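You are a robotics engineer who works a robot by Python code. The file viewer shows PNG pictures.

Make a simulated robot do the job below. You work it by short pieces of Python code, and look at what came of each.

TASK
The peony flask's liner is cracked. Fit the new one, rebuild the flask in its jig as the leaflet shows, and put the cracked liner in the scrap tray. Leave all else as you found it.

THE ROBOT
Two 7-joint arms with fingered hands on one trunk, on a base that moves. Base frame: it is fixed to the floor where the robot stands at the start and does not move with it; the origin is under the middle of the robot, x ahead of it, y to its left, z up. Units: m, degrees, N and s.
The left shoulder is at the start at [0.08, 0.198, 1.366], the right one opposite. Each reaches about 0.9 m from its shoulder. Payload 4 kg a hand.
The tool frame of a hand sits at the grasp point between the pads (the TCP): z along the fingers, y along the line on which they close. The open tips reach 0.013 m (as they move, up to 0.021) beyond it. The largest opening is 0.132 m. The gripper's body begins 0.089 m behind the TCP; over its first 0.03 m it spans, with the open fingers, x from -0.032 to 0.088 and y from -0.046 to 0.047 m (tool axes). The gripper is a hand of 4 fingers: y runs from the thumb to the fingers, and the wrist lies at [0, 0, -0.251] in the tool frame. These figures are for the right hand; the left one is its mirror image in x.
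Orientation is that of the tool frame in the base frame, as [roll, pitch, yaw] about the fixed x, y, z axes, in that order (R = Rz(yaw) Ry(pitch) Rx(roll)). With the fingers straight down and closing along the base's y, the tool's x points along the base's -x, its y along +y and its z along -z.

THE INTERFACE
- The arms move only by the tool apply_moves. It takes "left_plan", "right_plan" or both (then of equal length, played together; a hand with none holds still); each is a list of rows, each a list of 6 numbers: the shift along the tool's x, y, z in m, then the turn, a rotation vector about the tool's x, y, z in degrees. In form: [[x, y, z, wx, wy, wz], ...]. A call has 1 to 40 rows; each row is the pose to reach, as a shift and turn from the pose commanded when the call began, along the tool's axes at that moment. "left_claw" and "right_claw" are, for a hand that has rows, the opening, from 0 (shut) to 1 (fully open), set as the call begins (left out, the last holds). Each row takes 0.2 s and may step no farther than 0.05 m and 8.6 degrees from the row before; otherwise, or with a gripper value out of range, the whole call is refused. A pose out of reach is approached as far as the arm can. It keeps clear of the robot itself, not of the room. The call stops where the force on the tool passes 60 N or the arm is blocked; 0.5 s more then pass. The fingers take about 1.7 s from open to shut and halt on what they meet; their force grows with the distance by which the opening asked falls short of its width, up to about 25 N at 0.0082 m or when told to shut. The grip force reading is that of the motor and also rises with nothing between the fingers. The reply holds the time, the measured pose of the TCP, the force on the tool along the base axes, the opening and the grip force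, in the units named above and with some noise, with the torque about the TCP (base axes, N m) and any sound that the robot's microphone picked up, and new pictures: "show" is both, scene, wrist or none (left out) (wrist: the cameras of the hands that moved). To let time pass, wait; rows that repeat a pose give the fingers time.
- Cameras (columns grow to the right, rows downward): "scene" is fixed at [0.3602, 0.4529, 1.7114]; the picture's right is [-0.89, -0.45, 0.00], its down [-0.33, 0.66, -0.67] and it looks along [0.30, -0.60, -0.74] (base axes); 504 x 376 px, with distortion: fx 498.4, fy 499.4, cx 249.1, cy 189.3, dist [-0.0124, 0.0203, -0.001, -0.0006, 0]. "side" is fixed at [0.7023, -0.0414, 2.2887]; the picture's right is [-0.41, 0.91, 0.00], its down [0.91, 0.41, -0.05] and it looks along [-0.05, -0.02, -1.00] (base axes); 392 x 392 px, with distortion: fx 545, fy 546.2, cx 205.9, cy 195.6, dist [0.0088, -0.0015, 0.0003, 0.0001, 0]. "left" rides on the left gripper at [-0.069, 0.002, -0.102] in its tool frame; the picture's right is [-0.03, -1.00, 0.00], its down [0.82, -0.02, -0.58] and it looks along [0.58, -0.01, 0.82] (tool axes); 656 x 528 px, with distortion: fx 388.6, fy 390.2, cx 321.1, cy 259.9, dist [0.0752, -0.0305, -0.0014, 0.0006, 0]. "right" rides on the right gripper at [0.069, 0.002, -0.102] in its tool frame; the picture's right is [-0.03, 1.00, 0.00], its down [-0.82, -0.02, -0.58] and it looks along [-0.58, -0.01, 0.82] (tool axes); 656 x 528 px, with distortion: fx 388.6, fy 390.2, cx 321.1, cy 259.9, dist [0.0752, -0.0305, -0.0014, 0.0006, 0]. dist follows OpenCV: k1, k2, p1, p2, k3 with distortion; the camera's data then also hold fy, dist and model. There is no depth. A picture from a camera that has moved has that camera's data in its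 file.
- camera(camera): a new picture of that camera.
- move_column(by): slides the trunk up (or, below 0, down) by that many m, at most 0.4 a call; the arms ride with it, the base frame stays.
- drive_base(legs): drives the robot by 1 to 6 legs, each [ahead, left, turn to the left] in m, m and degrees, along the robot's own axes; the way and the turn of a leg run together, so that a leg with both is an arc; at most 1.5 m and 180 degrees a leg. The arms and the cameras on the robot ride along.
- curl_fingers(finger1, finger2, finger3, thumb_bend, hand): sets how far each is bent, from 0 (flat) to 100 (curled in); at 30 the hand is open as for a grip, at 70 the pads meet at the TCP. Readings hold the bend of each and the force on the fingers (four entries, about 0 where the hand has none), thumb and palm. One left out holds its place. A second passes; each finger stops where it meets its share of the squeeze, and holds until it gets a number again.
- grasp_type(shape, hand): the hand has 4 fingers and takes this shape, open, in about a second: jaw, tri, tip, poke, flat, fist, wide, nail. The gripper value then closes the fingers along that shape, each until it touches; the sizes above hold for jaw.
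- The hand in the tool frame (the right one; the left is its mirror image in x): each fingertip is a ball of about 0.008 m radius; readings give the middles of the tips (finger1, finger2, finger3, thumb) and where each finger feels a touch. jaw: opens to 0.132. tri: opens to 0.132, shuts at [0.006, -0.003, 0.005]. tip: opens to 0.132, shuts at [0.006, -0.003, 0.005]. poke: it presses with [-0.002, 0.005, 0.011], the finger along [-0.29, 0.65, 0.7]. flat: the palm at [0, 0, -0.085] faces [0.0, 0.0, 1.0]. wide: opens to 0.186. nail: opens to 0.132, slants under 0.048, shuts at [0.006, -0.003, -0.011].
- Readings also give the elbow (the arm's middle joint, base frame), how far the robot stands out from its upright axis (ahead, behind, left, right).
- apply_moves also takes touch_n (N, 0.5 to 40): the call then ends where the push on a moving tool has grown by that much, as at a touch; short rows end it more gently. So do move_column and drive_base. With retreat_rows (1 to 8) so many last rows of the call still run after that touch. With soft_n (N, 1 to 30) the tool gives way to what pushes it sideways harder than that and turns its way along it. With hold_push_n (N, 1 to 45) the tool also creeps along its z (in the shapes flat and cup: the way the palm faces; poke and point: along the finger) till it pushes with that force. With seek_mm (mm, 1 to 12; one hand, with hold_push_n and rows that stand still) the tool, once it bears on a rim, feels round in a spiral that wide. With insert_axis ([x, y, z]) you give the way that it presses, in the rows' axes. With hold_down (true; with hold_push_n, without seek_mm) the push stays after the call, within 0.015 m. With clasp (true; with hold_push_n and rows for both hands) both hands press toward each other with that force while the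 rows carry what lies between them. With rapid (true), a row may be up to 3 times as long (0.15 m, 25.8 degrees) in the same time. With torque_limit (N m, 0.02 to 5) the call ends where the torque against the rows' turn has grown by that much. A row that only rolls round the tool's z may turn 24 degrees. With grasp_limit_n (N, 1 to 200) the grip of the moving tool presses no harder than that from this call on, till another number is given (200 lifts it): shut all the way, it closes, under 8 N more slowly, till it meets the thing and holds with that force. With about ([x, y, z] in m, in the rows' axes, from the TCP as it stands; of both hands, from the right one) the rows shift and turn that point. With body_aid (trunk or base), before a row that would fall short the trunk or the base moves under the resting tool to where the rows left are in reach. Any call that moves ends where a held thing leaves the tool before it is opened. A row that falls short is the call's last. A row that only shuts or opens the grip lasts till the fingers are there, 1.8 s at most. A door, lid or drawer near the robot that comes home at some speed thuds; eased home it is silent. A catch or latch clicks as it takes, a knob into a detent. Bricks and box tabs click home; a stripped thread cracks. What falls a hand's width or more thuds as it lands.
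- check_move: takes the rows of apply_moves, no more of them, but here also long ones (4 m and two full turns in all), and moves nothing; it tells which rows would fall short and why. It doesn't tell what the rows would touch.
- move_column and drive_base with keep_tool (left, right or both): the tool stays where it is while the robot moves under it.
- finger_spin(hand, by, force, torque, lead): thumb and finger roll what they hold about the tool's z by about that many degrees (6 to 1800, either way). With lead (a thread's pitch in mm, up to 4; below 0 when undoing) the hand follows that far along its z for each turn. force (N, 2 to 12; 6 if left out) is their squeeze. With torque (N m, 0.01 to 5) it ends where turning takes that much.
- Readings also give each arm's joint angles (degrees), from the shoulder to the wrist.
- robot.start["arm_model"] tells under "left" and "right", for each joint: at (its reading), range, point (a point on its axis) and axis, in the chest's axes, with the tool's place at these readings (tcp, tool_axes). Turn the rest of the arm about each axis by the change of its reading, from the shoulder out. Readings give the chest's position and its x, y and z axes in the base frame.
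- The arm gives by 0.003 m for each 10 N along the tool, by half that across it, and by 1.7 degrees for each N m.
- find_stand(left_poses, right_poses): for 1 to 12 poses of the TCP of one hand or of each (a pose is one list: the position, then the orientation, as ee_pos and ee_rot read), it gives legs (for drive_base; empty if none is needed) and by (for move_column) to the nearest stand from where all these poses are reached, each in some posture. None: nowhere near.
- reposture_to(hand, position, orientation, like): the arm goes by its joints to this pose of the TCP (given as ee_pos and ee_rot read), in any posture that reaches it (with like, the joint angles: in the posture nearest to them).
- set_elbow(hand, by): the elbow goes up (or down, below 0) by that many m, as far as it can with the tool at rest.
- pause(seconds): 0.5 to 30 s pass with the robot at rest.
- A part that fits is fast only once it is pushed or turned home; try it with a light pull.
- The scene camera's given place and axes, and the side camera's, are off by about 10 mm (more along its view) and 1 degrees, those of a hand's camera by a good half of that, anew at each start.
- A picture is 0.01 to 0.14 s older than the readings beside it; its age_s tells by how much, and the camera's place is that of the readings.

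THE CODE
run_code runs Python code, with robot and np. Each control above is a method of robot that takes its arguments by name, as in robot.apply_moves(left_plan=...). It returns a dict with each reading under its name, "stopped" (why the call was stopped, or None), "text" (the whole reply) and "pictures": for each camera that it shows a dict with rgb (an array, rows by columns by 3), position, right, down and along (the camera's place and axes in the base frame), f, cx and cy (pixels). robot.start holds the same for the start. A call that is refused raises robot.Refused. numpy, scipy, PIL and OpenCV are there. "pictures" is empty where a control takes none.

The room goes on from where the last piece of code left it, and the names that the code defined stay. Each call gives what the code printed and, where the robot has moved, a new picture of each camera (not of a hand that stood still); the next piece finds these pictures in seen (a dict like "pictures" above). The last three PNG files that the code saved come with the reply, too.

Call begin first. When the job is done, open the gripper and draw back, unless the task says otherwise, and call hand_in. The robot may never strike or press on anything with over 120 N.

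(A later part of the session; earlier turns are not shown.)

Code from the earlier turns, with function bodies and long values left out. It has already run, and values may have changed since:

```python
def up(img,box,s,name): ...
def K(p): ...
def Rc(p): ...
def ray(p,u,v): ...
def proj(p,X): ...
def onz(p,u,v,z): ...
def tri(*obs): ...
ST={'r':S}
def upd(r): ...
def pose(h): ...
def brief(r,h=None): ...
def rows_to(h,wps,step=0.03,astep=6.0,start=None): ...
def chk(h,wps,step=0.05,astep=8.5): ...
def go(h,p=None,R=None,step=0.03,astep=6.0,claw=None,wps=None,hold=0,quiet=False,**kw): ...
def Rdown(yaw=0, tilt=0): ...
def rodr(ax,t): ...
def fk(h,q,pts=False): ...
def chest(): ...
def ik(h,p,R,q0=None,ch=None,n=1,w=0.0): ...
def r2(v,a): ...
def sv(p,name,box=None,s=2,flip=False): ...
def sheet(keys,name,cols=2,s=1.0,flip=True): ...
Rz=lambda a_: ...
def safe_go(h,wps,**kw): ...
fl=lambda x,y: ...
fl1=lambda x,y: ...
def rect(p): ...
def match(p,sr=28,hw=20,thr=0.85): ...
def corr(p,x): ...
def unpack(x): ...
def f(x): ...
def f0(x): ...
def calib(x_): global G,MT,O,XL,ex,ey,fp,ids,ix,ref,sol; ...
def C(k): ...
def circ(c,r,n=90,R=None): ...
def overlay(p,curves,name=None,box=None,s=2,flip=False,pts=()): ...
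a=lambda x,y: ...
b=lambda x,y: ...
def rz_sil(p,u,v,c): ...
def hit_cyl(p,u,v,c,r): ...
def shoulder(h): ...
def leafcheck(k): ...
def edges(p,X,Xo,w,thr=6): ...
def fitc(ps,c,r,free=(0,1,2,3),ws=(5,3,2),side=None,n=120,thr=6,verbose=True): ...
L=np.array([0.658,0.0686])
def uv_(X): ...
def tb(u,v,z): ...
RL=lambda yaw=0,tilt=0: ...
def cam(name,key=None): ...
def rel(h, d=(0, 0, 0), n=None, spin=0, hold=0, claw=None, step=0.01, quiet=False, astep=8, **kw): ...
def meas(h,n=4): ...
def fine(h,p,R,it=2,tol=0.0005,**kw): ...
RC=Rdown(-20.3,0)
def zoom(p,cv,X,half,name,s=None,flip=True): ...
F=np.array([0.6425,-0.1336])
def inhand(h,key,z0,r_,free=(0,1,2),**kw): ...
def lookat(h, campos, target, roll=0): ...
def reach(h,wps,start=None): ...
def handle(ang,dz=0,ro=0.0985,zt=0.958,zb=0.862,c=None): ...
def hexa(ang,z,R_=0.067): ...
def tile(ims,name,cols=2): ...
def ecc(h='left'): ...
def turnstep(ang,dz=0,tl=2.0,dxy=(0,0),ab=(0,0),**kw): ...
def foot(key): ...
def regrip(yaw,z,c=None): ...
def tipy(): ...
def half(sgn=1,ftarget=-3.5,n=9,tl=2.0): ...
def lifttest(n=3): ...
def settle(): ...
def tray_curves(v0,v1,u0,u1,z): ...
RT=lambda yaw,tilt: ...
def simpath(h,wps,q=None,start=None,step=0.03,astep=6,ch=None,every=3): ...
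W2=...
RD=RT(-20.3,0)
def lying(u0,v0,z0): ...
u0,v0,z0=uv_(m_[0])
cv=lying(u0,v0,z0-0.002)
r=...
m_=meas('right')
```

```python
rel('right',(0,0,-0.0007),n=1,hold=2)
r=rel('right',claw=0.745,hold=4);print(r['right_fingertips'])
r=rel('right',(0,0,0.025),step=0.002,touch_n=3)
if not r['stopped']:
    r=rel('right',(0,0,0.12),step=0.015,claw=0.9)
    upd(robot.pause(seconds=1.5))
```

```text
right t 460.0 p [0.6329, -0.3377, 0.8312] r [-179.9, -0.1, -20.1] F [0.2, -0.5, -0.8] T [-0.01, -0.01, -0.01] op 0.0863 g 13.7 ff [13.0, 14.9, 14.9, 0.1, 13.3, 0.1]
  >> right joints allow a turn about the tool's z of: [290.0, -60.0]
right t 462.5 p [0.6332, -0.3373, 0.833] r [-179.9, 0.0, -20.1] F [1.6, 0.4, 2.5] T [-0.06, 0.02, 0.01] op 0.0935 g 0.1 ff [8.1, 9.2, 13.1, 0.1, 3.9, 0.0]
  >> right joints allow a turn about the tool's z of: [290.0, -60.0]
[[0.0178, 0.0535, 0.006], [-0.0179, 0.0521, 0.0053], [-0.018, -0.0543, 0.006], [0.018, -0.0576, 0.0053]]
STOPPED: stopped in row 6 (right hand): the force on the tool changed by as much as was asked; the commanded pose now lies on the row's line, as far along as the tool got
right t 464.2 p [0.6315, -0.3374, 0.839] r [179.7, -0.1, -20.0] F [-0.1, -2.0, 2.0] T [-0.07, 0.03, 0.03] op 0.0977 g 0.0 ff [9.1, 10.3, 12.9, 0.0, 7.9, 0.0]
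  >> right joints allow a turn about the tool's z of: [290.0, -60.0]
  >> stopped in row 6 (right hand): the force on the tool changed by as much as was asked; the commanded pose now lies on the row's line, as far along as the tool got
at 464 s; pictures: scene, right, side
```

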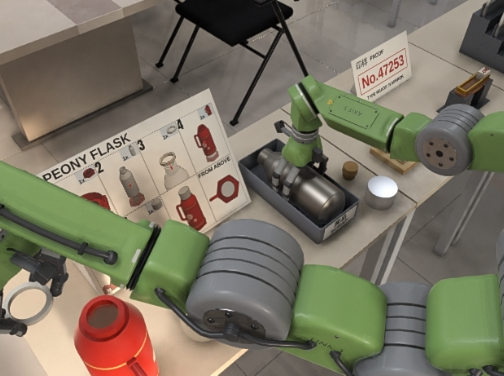

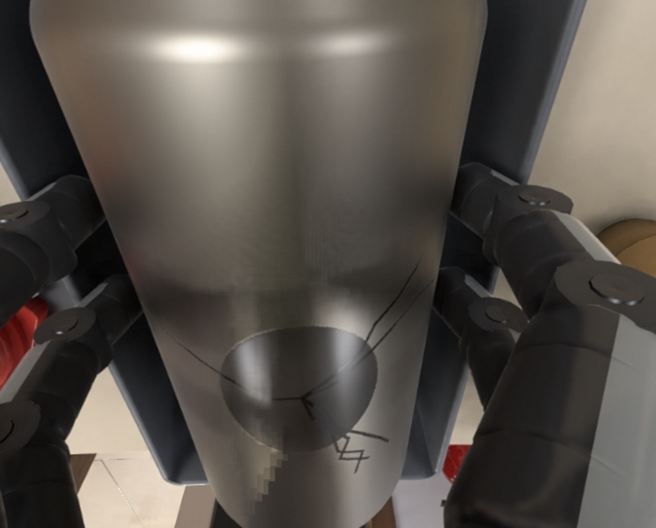

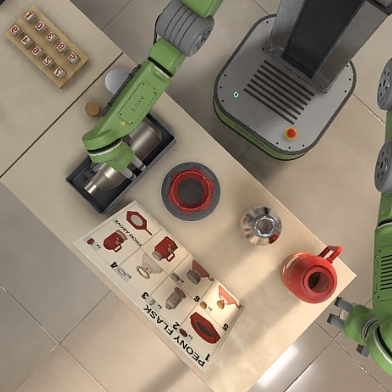

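```python
for i in range(6):
    r=rel('right',(0,0,0.003),n=2,hold=2,quiet=True);print(r['right_ee_pos'],r['right_contact_force'],r['right_finger forces'],r['right_opening'])
    if r['right_contact_force'][2]<-3:break
```

```text
[0.6328, -0.3375, 0.8421] [1.3, -0.2, 0.4] [7.9, 9.7, 11.1, 0.1, 6.5, 0.1] 0.0995
[0.6325, -0.3377, 0.8446] [-0.3, 0.1, -0.5] [0.2, 0.3, 0.0, 0.0, 0.1, 0.1] 0.0953
[0.6334, -0.3378, 0.8475] [-0.5, 0.4, -0.6] [0.2, 1.0, 0.0, 0.1, 0.0, 0.0] 0.0979
[0.6328, -0.3382, 0.8502] [0.5, -1.9, 0.4] [0.6, 0.4, 0.0, 0.1, 0.0, 0.1] 0.099
[0.6315, -0.3381, 0.8534] [-0.4, 0.1, 0.1] [0.1, 0.1, 0.0, 0.0, 0.1, 0.0] 0.0983
[0.6326, -0.3374, 0.8568] [-0.5, -0.3, -0.2] [0.0, 0.1, 0.0, 0.0, 0.1, 0.1] 0.098
at 472 s; pictures: scene, right, side
```

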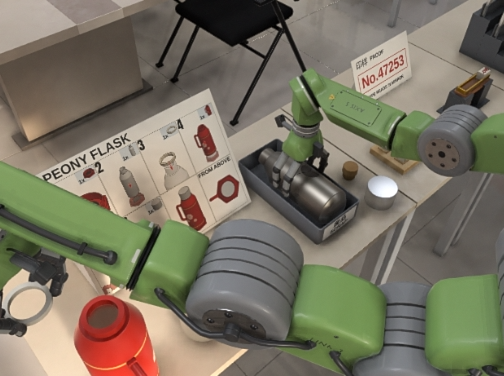

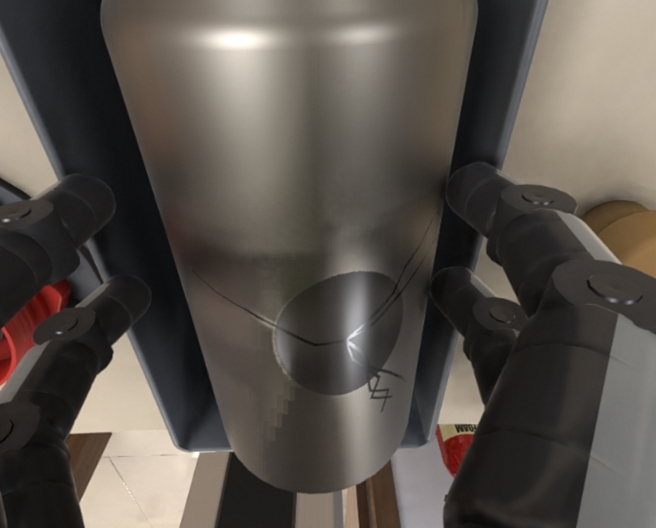

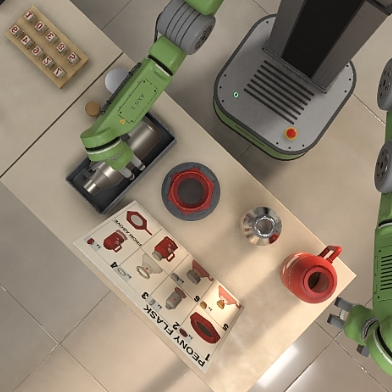

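```python
r=rel('right',(0,0,0.03),step=0.005)
r=rel('right',(0,0,0.13),step=0.02,claw=0.9)
r=rel('right',spin=179,astep=12)
if safe_go('right',[(tb(0.0,0.0,0.96),RC)],hold=2): cam('right','b1')
if safe_go('right',[(tb(0.03,0.0,0.93),Rdown(-20.3,-8))],hold=2): cam('right','b2')
sheet(['b1','b2'],'a.png')
```

```text
right t 473.5 p [0.6333, -0.3375, 0.8861] r [180.0, -0.2, -20.4] F [0.3, -0.1, 0.3] T [0.01, 0.03, 0.01] op 0.098 g 0.0 ff [0.1, 0.1, 0.0, 0.0, 0.0, 0.1]
  >> right joints allow a turn about the tool's z of: [290.0, -50.0]
right t 475.4 p [0.6331, -0.3349, 1.0156] r [180.0, -0.1, -20.4] F [-0.7, -0.5, 0.6] T [0.0, 0.01, 0.03] op 0.1186 g 0.0 ff [0.0, 0.0, 0.1, 0.1, 0.0, 0.0]
  >> right joints allow a turn about the tool's z of: [330.0, -40.0]
right t 478.7 p [0.6334, -0.3352, 1.0161] r [-179.8, 0.3, 160.3] F [0.3, -0.7, 0.3] T [0.01, -0.02, -0.01] op 0.1186 g 0.1 ff [0.1, 0.0, 0.0, 0.1, 0.1, 0.0]
  >> right joints allow a turn about the tool's z of: [150.0, -220.0]
right t 480.9 p [0.6408, -0.1357, 0.9586] r [180.0, -0.3, 160.1] F [-0.1, -0.1, 0.6] T [-0.01, -0.05, 0.03] op 0.1186 g 0.1 ff [0.0, 0.0, 0.0, 0.1, 0.0, 0.0]
  >> right joints allow a turn about the tool's z of: [110.0, -250.0]
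right t 482.7 p [0.6694, -0.1433, 0.9313] r [-179.9, -7.8, 159.5] F [0.2, 0.7, -0.1] T [0.02, -0.01, -0.05] op 0.1186 g 0.0 ff [0.0, 0.0, 0.1, 0.1, 0.0, 0.0]
  >> right joints allow a turn about the tool's z of: [100.0, -250.0]
at 483 s; pictures: scene, right, side, a.png
```

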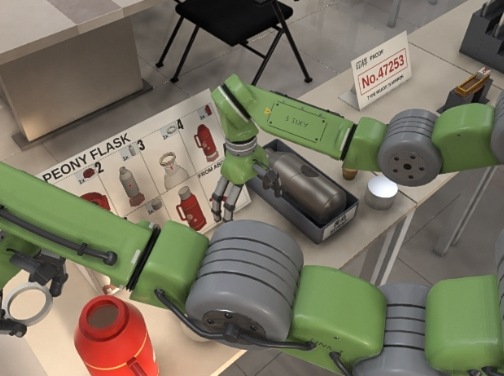

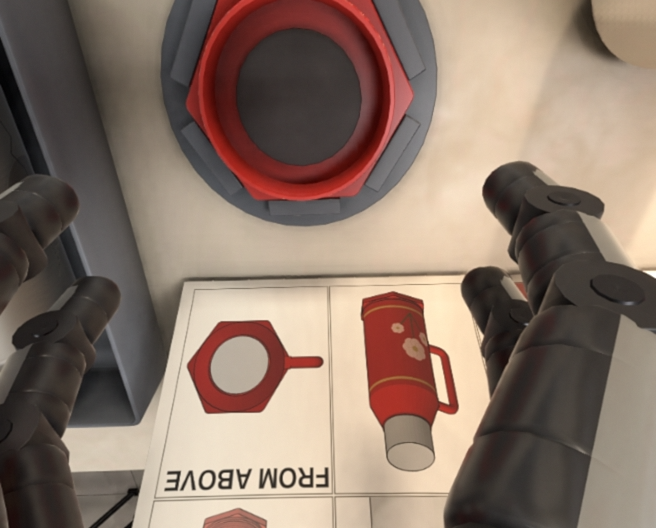

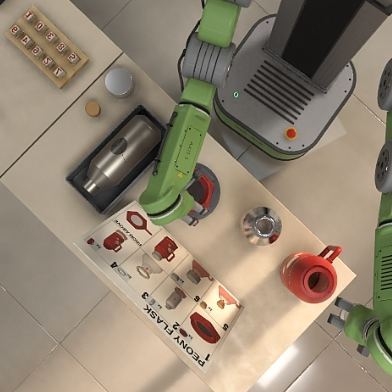

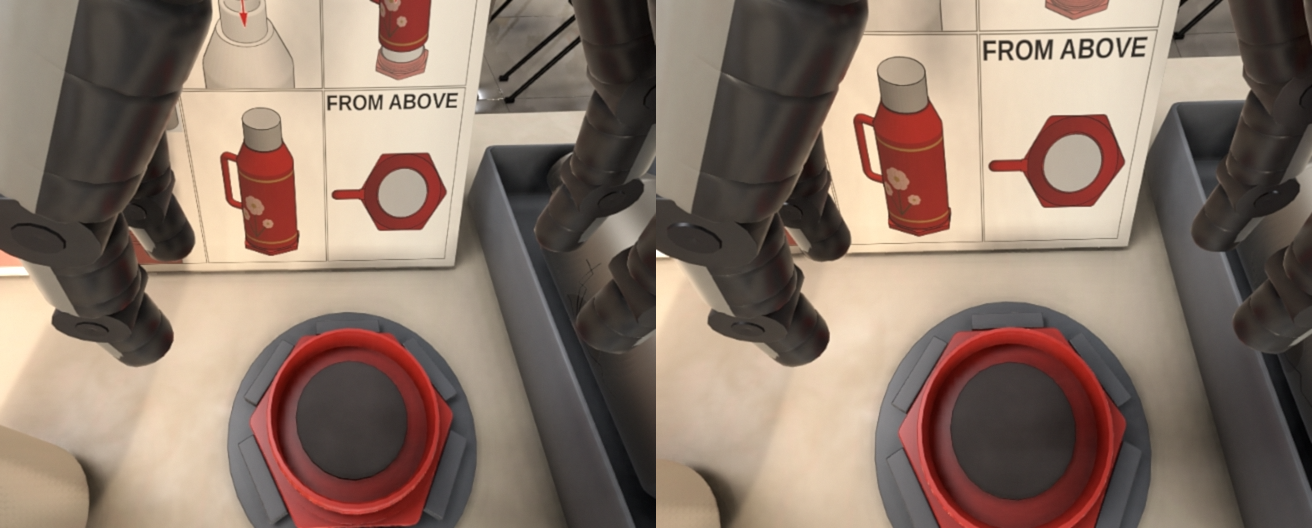

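```python
pad=fitc(['b1','b2','sd2'],[*F,0.805],.035,ws=(6,3,2))
rim=fitc(['b1','b2'],[*F,0.822],.0495,ws=(4,2,2),thr=3)
cv=[circ(pad[:3],pad[3]),circ(rim[:3],rim[3]),circ([*F,0.822],.053)]
tile([zoom(C(k),cv,[*F,0.81],130,None,s=3) for k in ('b1','b2')]+[zoom(C('base0'),cv,[*F,0.81],130,None,s=3,flip=False)],'a.png')
RN=Rdown(10,0)
if safe_go('right',[(tb(-0.02,0.0,1.11),RC),(tb(-0.08,0.15,1.10),RN)],hold=2): cam('right','n1')
print(reach('right',[((*L,1.10),RN),((*L,1.015),RN),((*L,1.10),RN),((*F,1.10),RN),((*F,1.03),RN)]))
```

```text
fit [ 0.6413 -0.1345  0.8009  0.0358] n 258 med 0.23
fit [ 0.6408 -0.1334  0.8272  0.0485] n 136 med 0.26
right t 486.0 p [0.6194, 0.0336, 1.1033] r [-179.8, 0.1, -169.9] F [-0.4, -0.5, -0.5] T [-0.02, -0.03, -0.02] op 0.1186 g 0.0 ff [0.0, 0.0, 0.0, 0.1, 0.0, 0.1]
  >> right joints allow a turn about the tool's z of: [140.0, -230.0]
(True, 'every row is in reach')
at 486 s; pictures: scene, right, side, a.png
```

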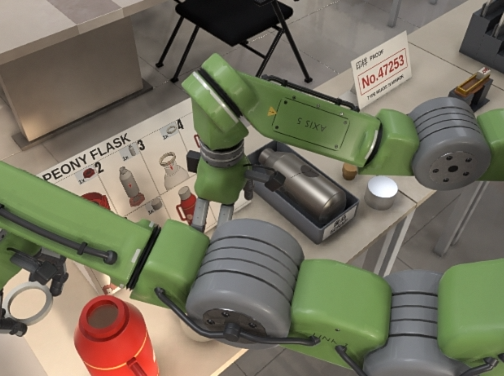

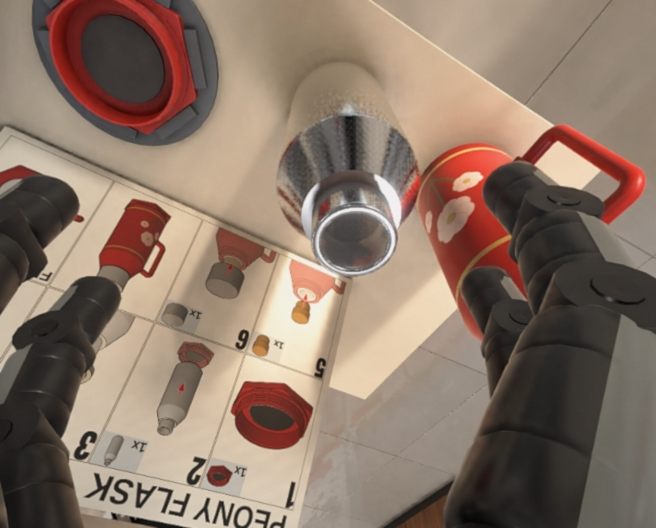

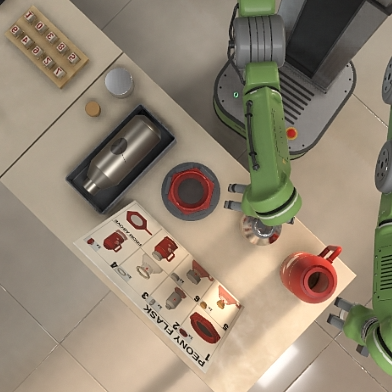

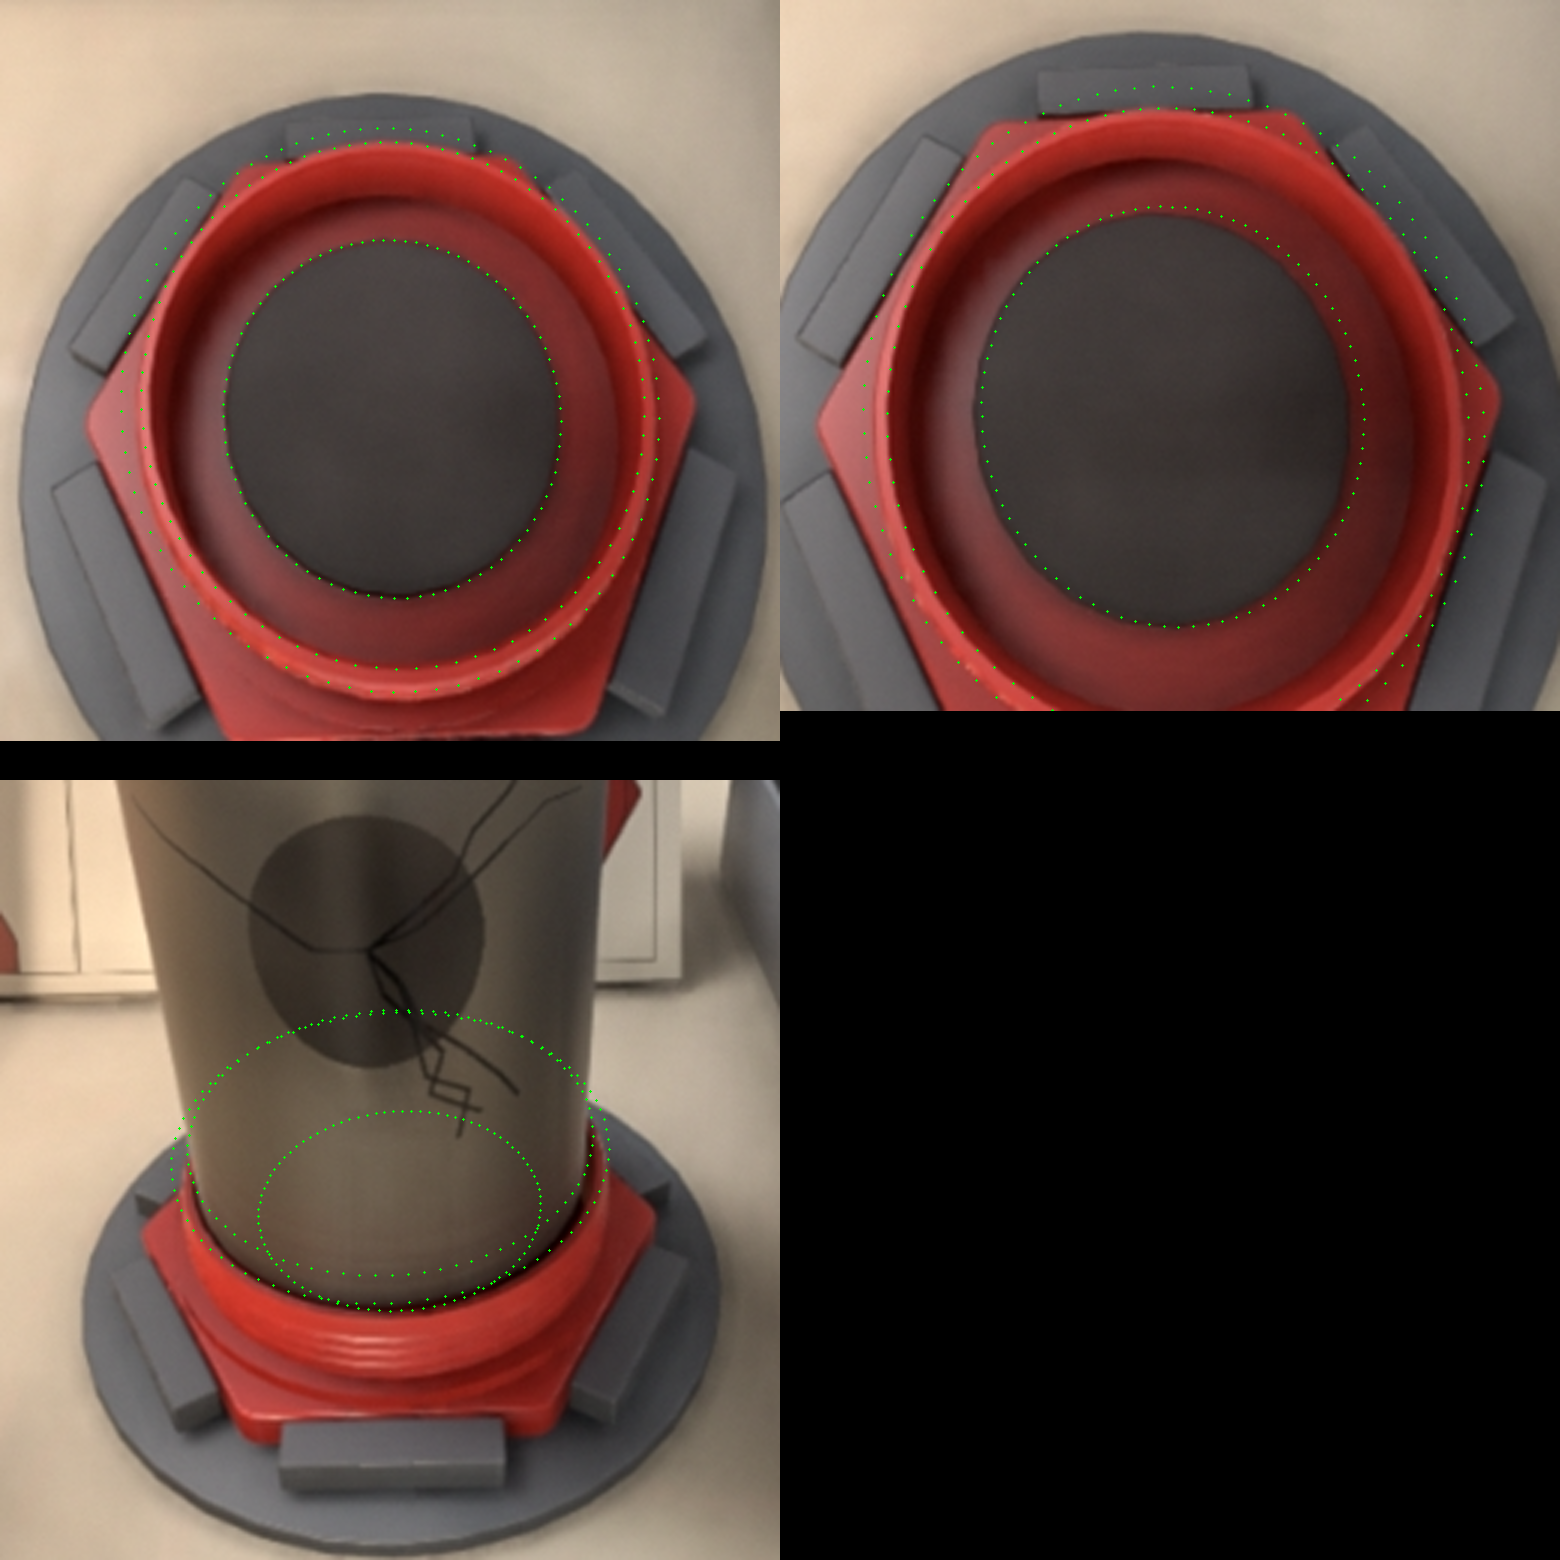

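```python
go('right',(*L,1.06),RN,claw=0.55,step=0.012,hold=3)
xs=[]
for i in range(2):
    upd(robot.pause(seconds=0.7));cam('right','n2');xs.append(fitc(['n2'],[*L,1.0255],.0228,free=(0,1),side=(-1,0.1),ws=(6,3,2)))
x=fitc(['n1','n2'],[*L,1.0255],.0228,free=(0,1,2),side=(-1,0.1),ws=(6,3,2))
cv=[circ(x[:3],x[3]),circ([*x[:2],0.999],.028),circ([*x[:2],0.962],.047)]
tile([zoom(C(k),cv,[*L,1.0],130,None,s=3) for k in ('n1','n2')],'a.png')
```

```text
right t 488.4 p [0.6583, 0.071, 1.0581] r [179.9, -0.3, -169.9] F [0.5, 0.2, 0.4] T [0.01, 0.02, -0.03] op 0.0734 g 0.2 ff [0.0, 0.0, 0.0, 0.1, 0.0, 0.0]
  >> right joints allow a turn about the tool's z of: [110.0, -240.0]
fit [0.6588 0.0697 1.0255 0.0228] n 44 med 0.33
fit [0.6586 0.0689 1.0255 0.0228] n 42 med 0.32
fit [0.6655 0.0699 1.0153 0.0228] n 98 med 0.26
at 490 s; pictures: scene, right, side, a.png
```

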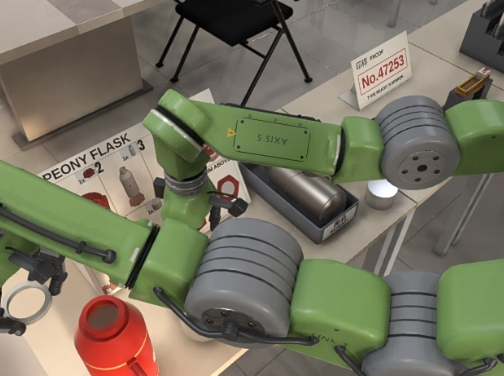

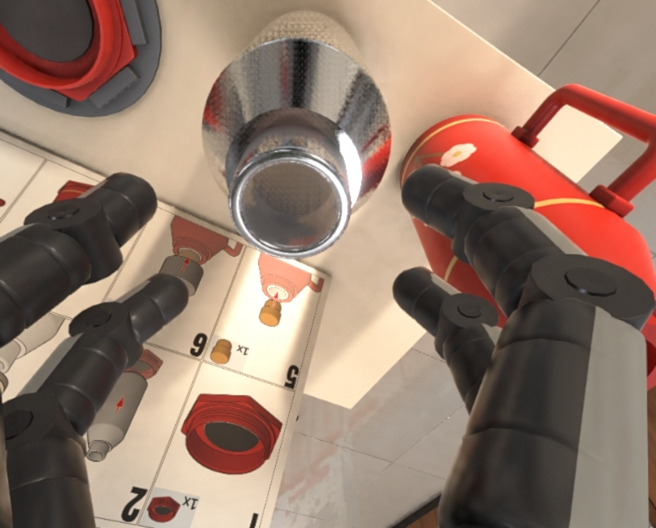

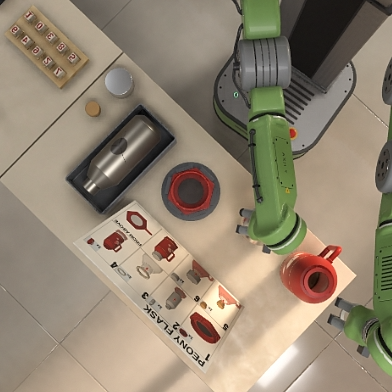

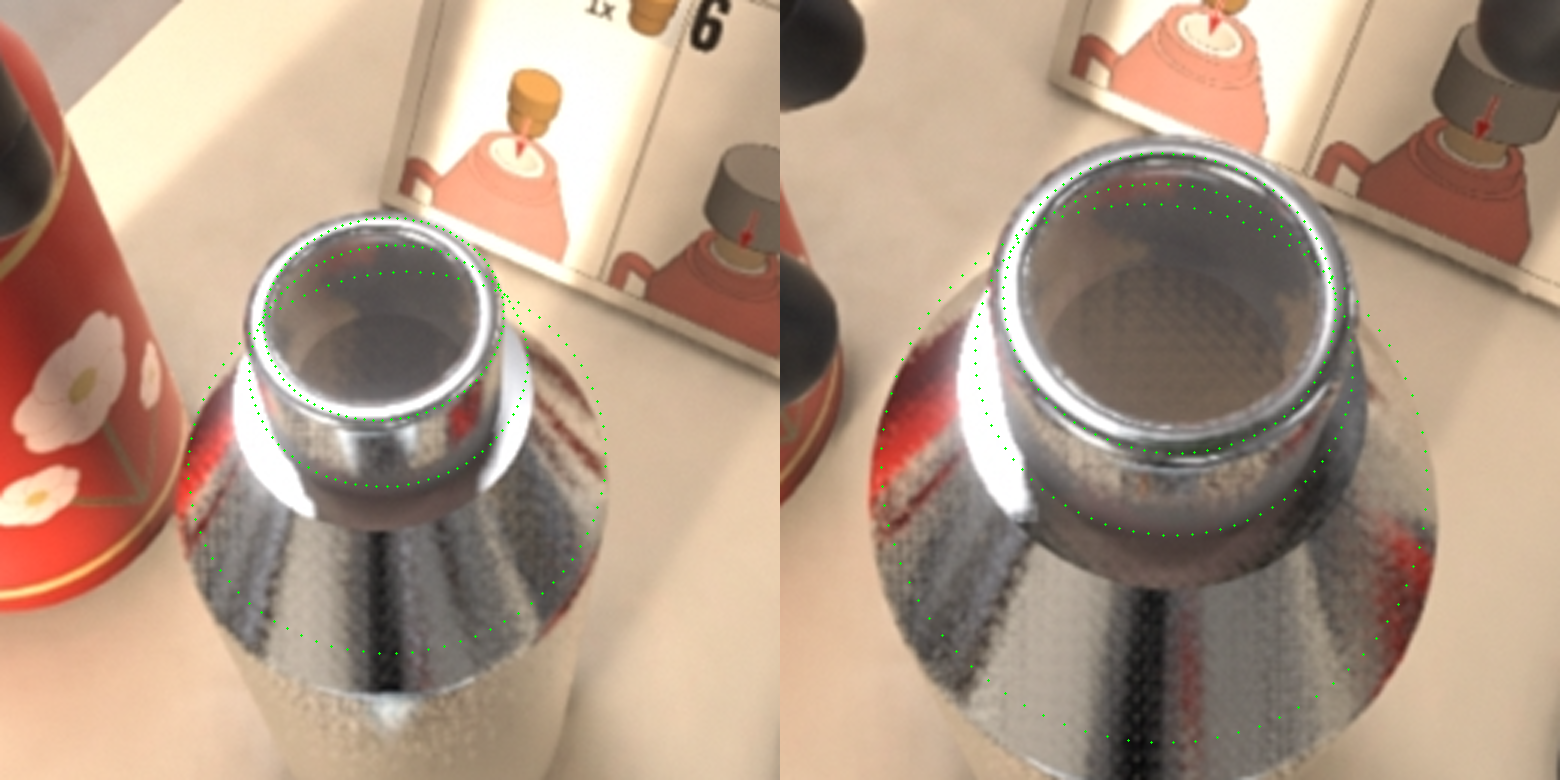

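```python
cv=[circ([*L,1.026],.0228),circ([*L,1.001],.0285),circ([*L,0.963],.047)]
tile([zoom(C(k),cv,[*L,1.0],130,None,s=3) for k in ('n1','n2')],'a.png')
```

```text
at 490 s; pictures: a.png
```

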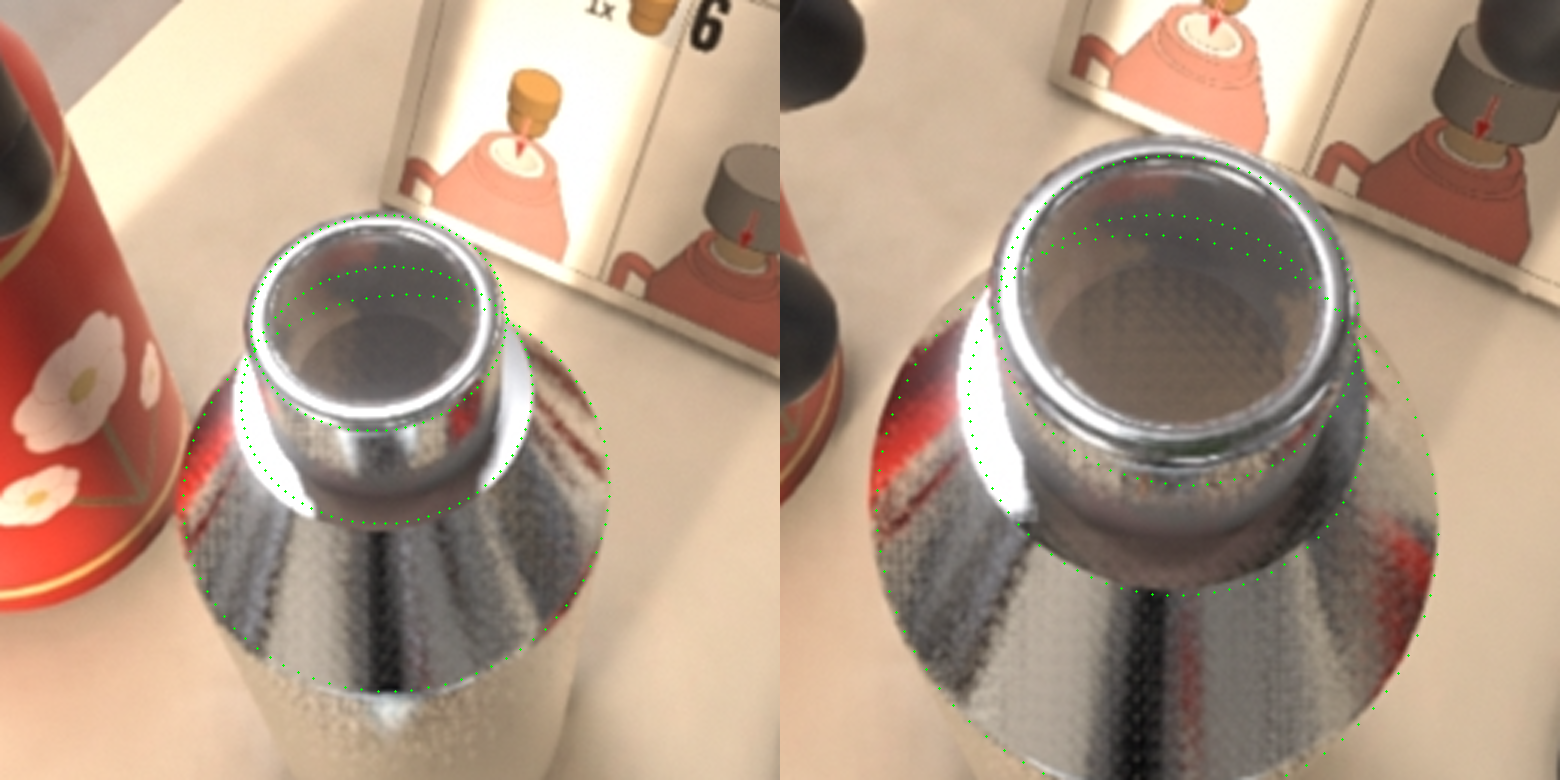

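```python
L2=np.array([0.6585,0.0695])
r=go('right',(*L2,1.019),RN,step=0.005,hold=2,touch_n=3)
fine('right',np.r_[L2,1.019],RN,it=1,tol=0.0012)
r=rel('right',claw=0.0,hold=4,grasp_limit_n=12);print(r['right_fingertips'])
new_grip=meas('right');print(new_grip[0],new_grip[1].as_euler('xyz',degrees=True),new_grip[2],new_grip[3]);cam('right','n3')
r=rel('right',(0,0,0.006),step=0.001,hold=3);cam('right','n4')
sheet(['n3','n4'],'a.png',flip=False)
```

```text
right t 492.2 p [0.6584, 0.0689, 1.0178] r [179.7, 0.0, -169.9] F [-0.4, -1.0, 1.1] T [-0.01, -0.02, -0.02] op 0.0734 g 0.1 ff [0.0, 0.1, 0.0, 0.0, 0.0, 0.0]
  >> right joints allow a turn about the tool's z of: [100.0, -240.0]
fine err [ 0.8667 -0.4667  0.2667] [-0.15 -0.3   0.2 ] F [ 0.1  0.4 -0.5]
right t 498.2 p [0.6577, 0.069, 1.0171] r [-179.8, 0.2, -169.7] F [0.8, -1.0, 0.6] T [-0.03, 0.0, 0.04] op 0.0279 g 8.6 ff [9.3, 6.6, 7.0, 0.1, 8.8, 0.0]
  >> right joints allow a turn about the tool's z of: [100.0, -240.0]
[[0.0184, 0.0234, 0.0042], [-0.0182, 0.0177, 0.0053], [-0.0182, -0.0166, 0.0048], [0.019, -0.0221, 0.005]]
[0.6578 0.069  1.0172] [-179.8    0.2 -169.8] [-0.15  -0.475  0.125] [-0.0175  0.0175 -0.0025]
right t 502.3 p [0.6581, 0.0708, 1.023] r [-179.8, 0.2, -169.8] F [-0.5, -0.6, -4.5] T [0.01, -0.02, 0.03] op 0.0274 g 12.1 ff [12.1, 8.7, 9.5, 0.0, 12.4, 0.0]
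  >> right joints allow a turn about the tool's z of: [110.0, -240.0]
at 502 s; pictures: scene, right, side, a.png
```

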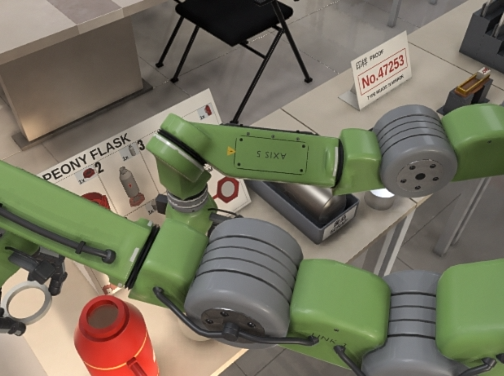

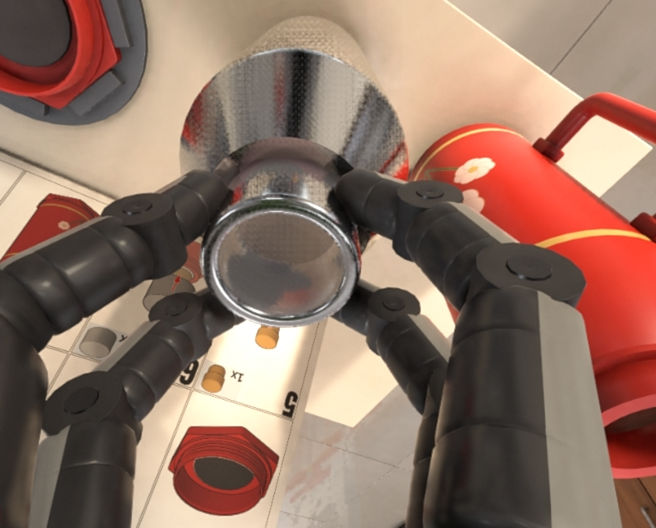

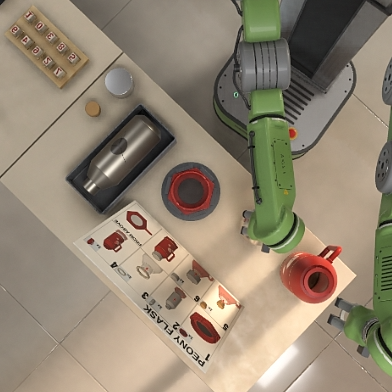

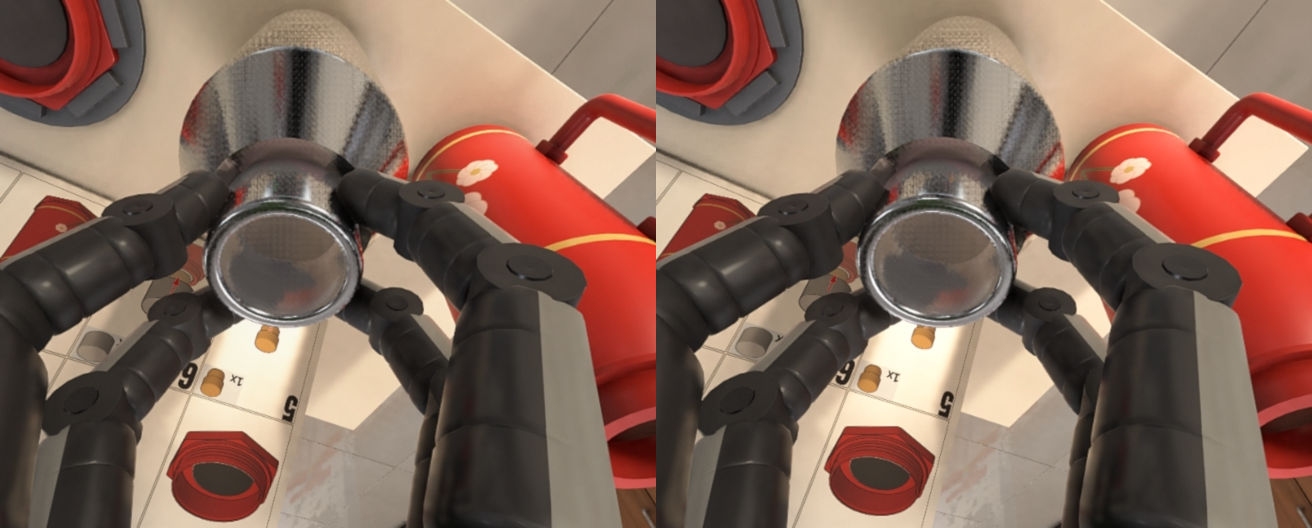

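```python
r=rel('right',(0,0,0.07),step=0.01,grasp_limit_n=14)
r=go('right',(*F,1.09),RN,step=0.015,hold=3)
cam('right','n5')
for cp,tg in [((-0.22,0.20,1.05),(0,0,0.80)),((-0.20,0.22,1.03),(0,0,0.80)),((-0.15,0.24,1.02),(0,0,0.80)),((-0.22,0.22,1.10),(0,0,0.80))]:
    pw,Rw=lookat('left',tb(*cp),tb(*tg));print(cp,uv_(pw),Rw.as_euler('xyz',degrees=True),reach('left',[(tb(-0.12,0.32,1.12),RL(-30,10)),(tb(-0.13,0.2,1.08),Rw),(pw,Rw)]))
```

```text
right t 504.4 p [0.6598, 0.0696, 1.0946] r [-179.8, 0.3, -169.8] F [0.6, 1.1, -4.1] T [0.01, -0.01, -0.01] op 0.0274 g 13.7 ff [14.4, 10.3, 11.1, 0.1, 14.5, 0.0]
  >> right joints allow a turn about the tool's z of: [120.0, -240.0]
right t 508.3 p [0.6408, -0.1345, 1.0897] r [179.8, -0.3, -170.3] F [-0.3, 0.2, -3.0] T [0.0, -0.04, 0.03] op 0.0268 g 14.3 ff [15.8, 11.1, 14.0, 0.1, 16.8, 0.0]
  >> right joints allow a turn about the tool's z of: [150.0, -210.0]
(-0.22, 0.2, 1.05) [-0.1512  0.1375  0.9692] [-180.      -14.9415  -62.5737] (True, 'every row is in reach')
(-0.2, 0.22, 1.03) [-0.1353  0.1488  0.9531] [180.     -17.2754 -68.0263] (True, 'every row is in reach')
(-0.15, 0.24, 1.02) [-0.0991  0.1586  0.9429] [180.     -17.1409 -78.2946] (True, 'every row is in reach')
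(-0.22, 0.22, 1.1) [-0.1583  0.1583  1.0131] [180.     -11.0431 -65.3   ] (True, 'every row is in reach')
at 508 s; pictures: scene, right, side
```

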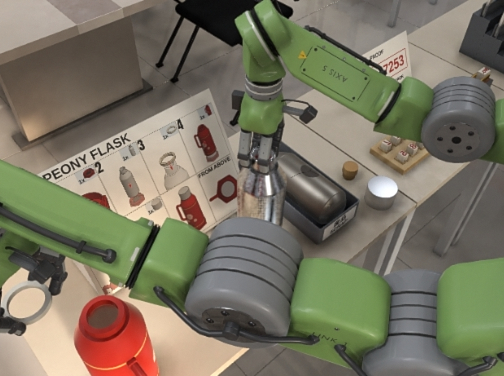

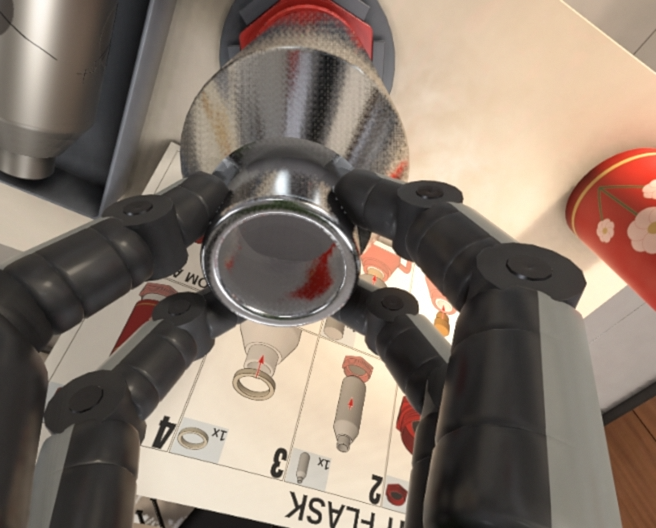

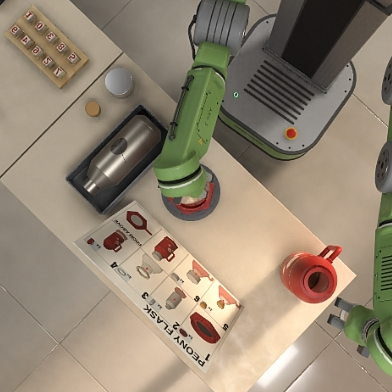

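```python
PWL=lookat('left',tb(-0.18,0.20,1.03),tb(0,0,0.875));print(uv_(PWL[0]))
if safe_go('left',[(tb(-0.12,0.32,1.13),RL(-30,10)),(tb(-0.13,0.18,1.08),PWL[1]),PWL],hold=2,step=0.02):
    r=go('right',(*F,1.072),RN,step=0.004,hold=2,touch_n=2.5)
    upd(robot.pause(seconds=1));cam('left','v1');cam('right','n6');cam('scene','sc3')
    p,R=pose('right');zb=p[2]-(1.0172-0.780)
    cv=[circ([*F,zb+0.008],.047),circ([*F,0.82],.0505),circ([*F,zb+0.183],.047)]
    tile([zoom(C('v1'),cv,[*F,0.86],100,None,s=4),zoom(C('n6'),cv,[*F,0.90],130,None,s=3),zoom(C('v1'),[],[*F,0.86],100,None,s=4),zoom(C('sc3'),cv,[*F,0.92],80,None,s=5,flip=False)],'a.png')
```

```text
[-0.1093  0.1214  0.9668]
left t 514.5 p [0.5806, 0.019, 0.9639] r [180.0, -24.8, -68.1] F [0.5, 0.2, -0.3] T [0.0, -0.02, 0.01] op 0.0472 g 5.7 ff [4.1, 5.0, 3.4, 0.0, 5.6, 0.1]
  >> left joints allow a turn about the tool's z of: [170.0, -170.0]
right t 516.5 p [0.6422, -0.1316, 1.0691] r [-179.8, 0.2, -169.9] F [0.2, -0.8, -3.5] T [0.0, -0.05, 0.04] op 0.0269 g 14.2 ff [16.3, 11.8, 13.7, 0.0, 16.6, 0.1]
  >> right joints allow a turn about the tool's z of: [150.0, -220.0]
at 517 s; pictures: scene, right, left, side, a.png
```

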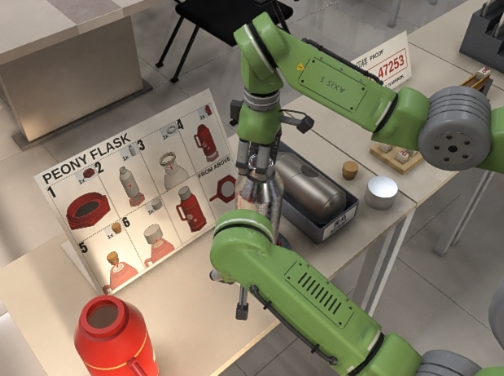

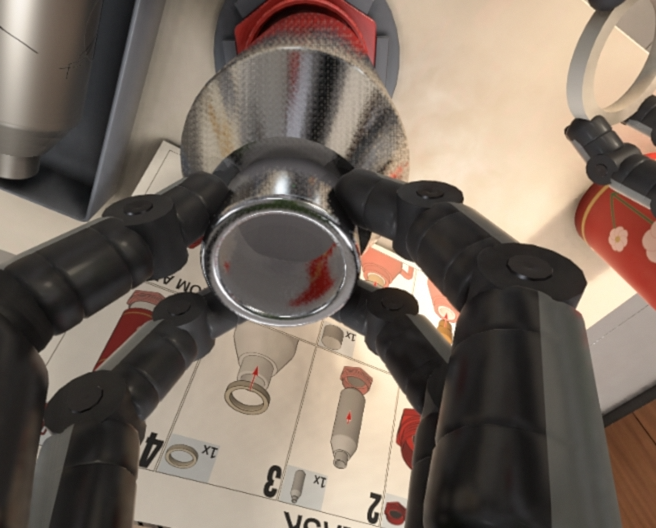

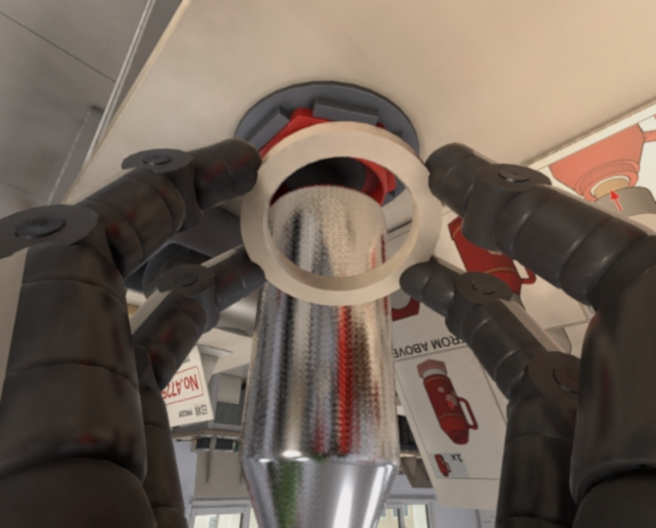

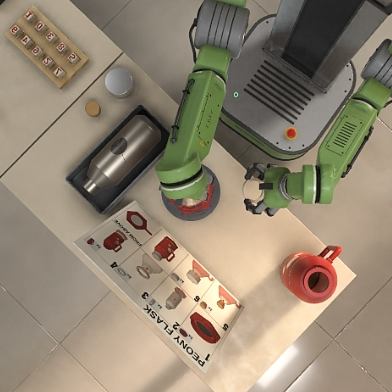

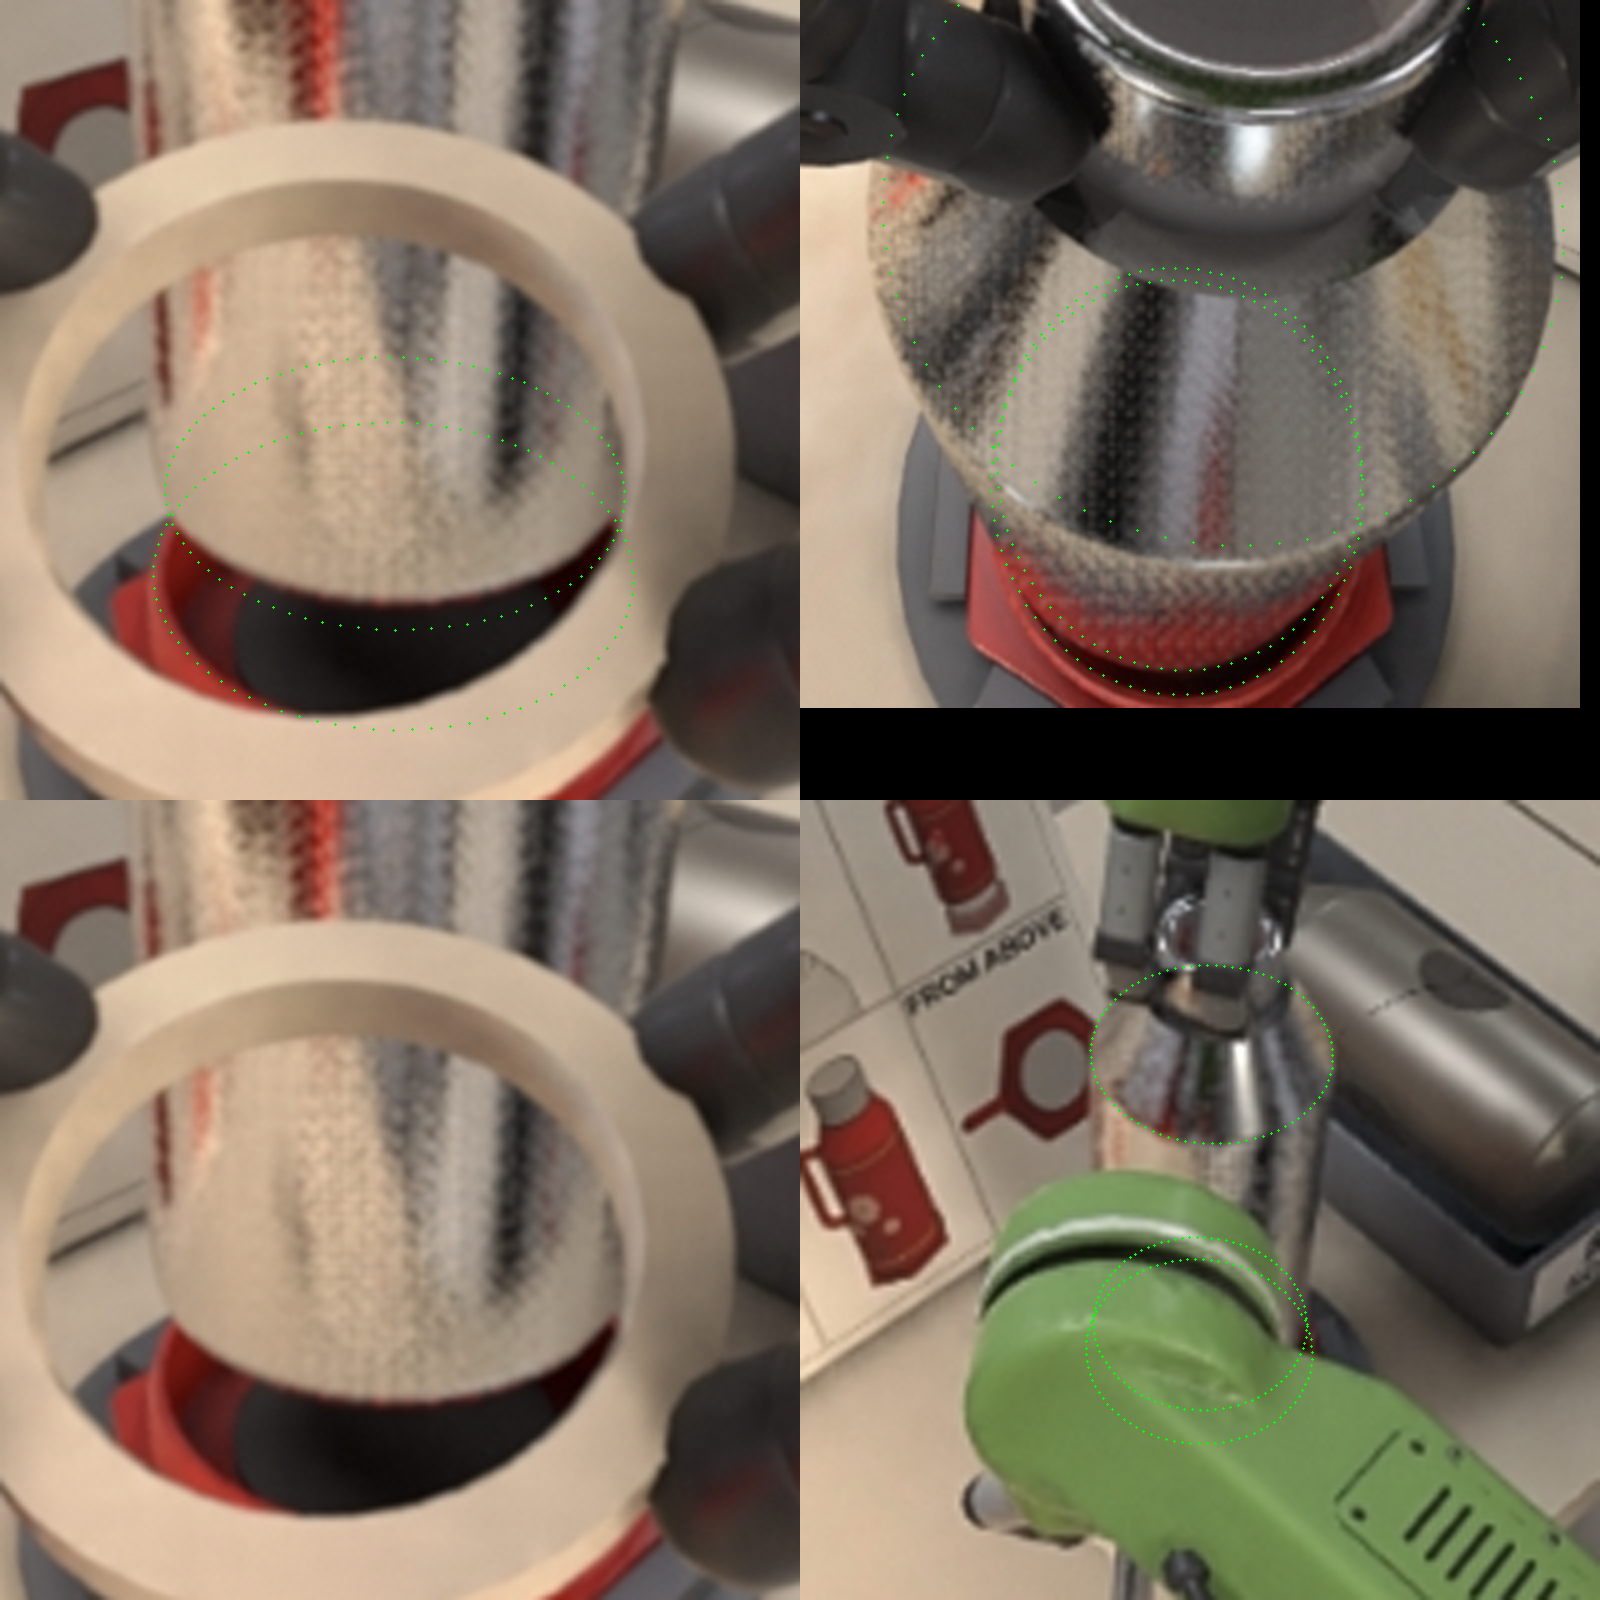

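```python
r=rel('right',(0,-0.0007,-0.04),step=0.001,touch_n=3)
m_=meas('right');print(m_[0],m_[2],m_[3])
cam('left','v2');cam('right','n7')
tile([zoom(C('v2'),[],[*F,0.86],100,None,s=4),zoom(C('n7'),[],[*F,0.90],130,None,s=3)],'a.png')
```

```text
Traceback (most recent call last):
  File "code69", line 2, in <module>
    r=rel('right',(0,-0.0007,-0.04),step=0.001,touch_n=3)
  File "code20", line 9, in rel
    r=upd(robot.apply_moves(**a_,**kw))
          ~~~~~~~~~~~~~~~~~^^^^^^^^^^^
Refused: the rows must be a list of 1 to 40 entries
at 517 s; pictures: none, as the robot has not moved
```

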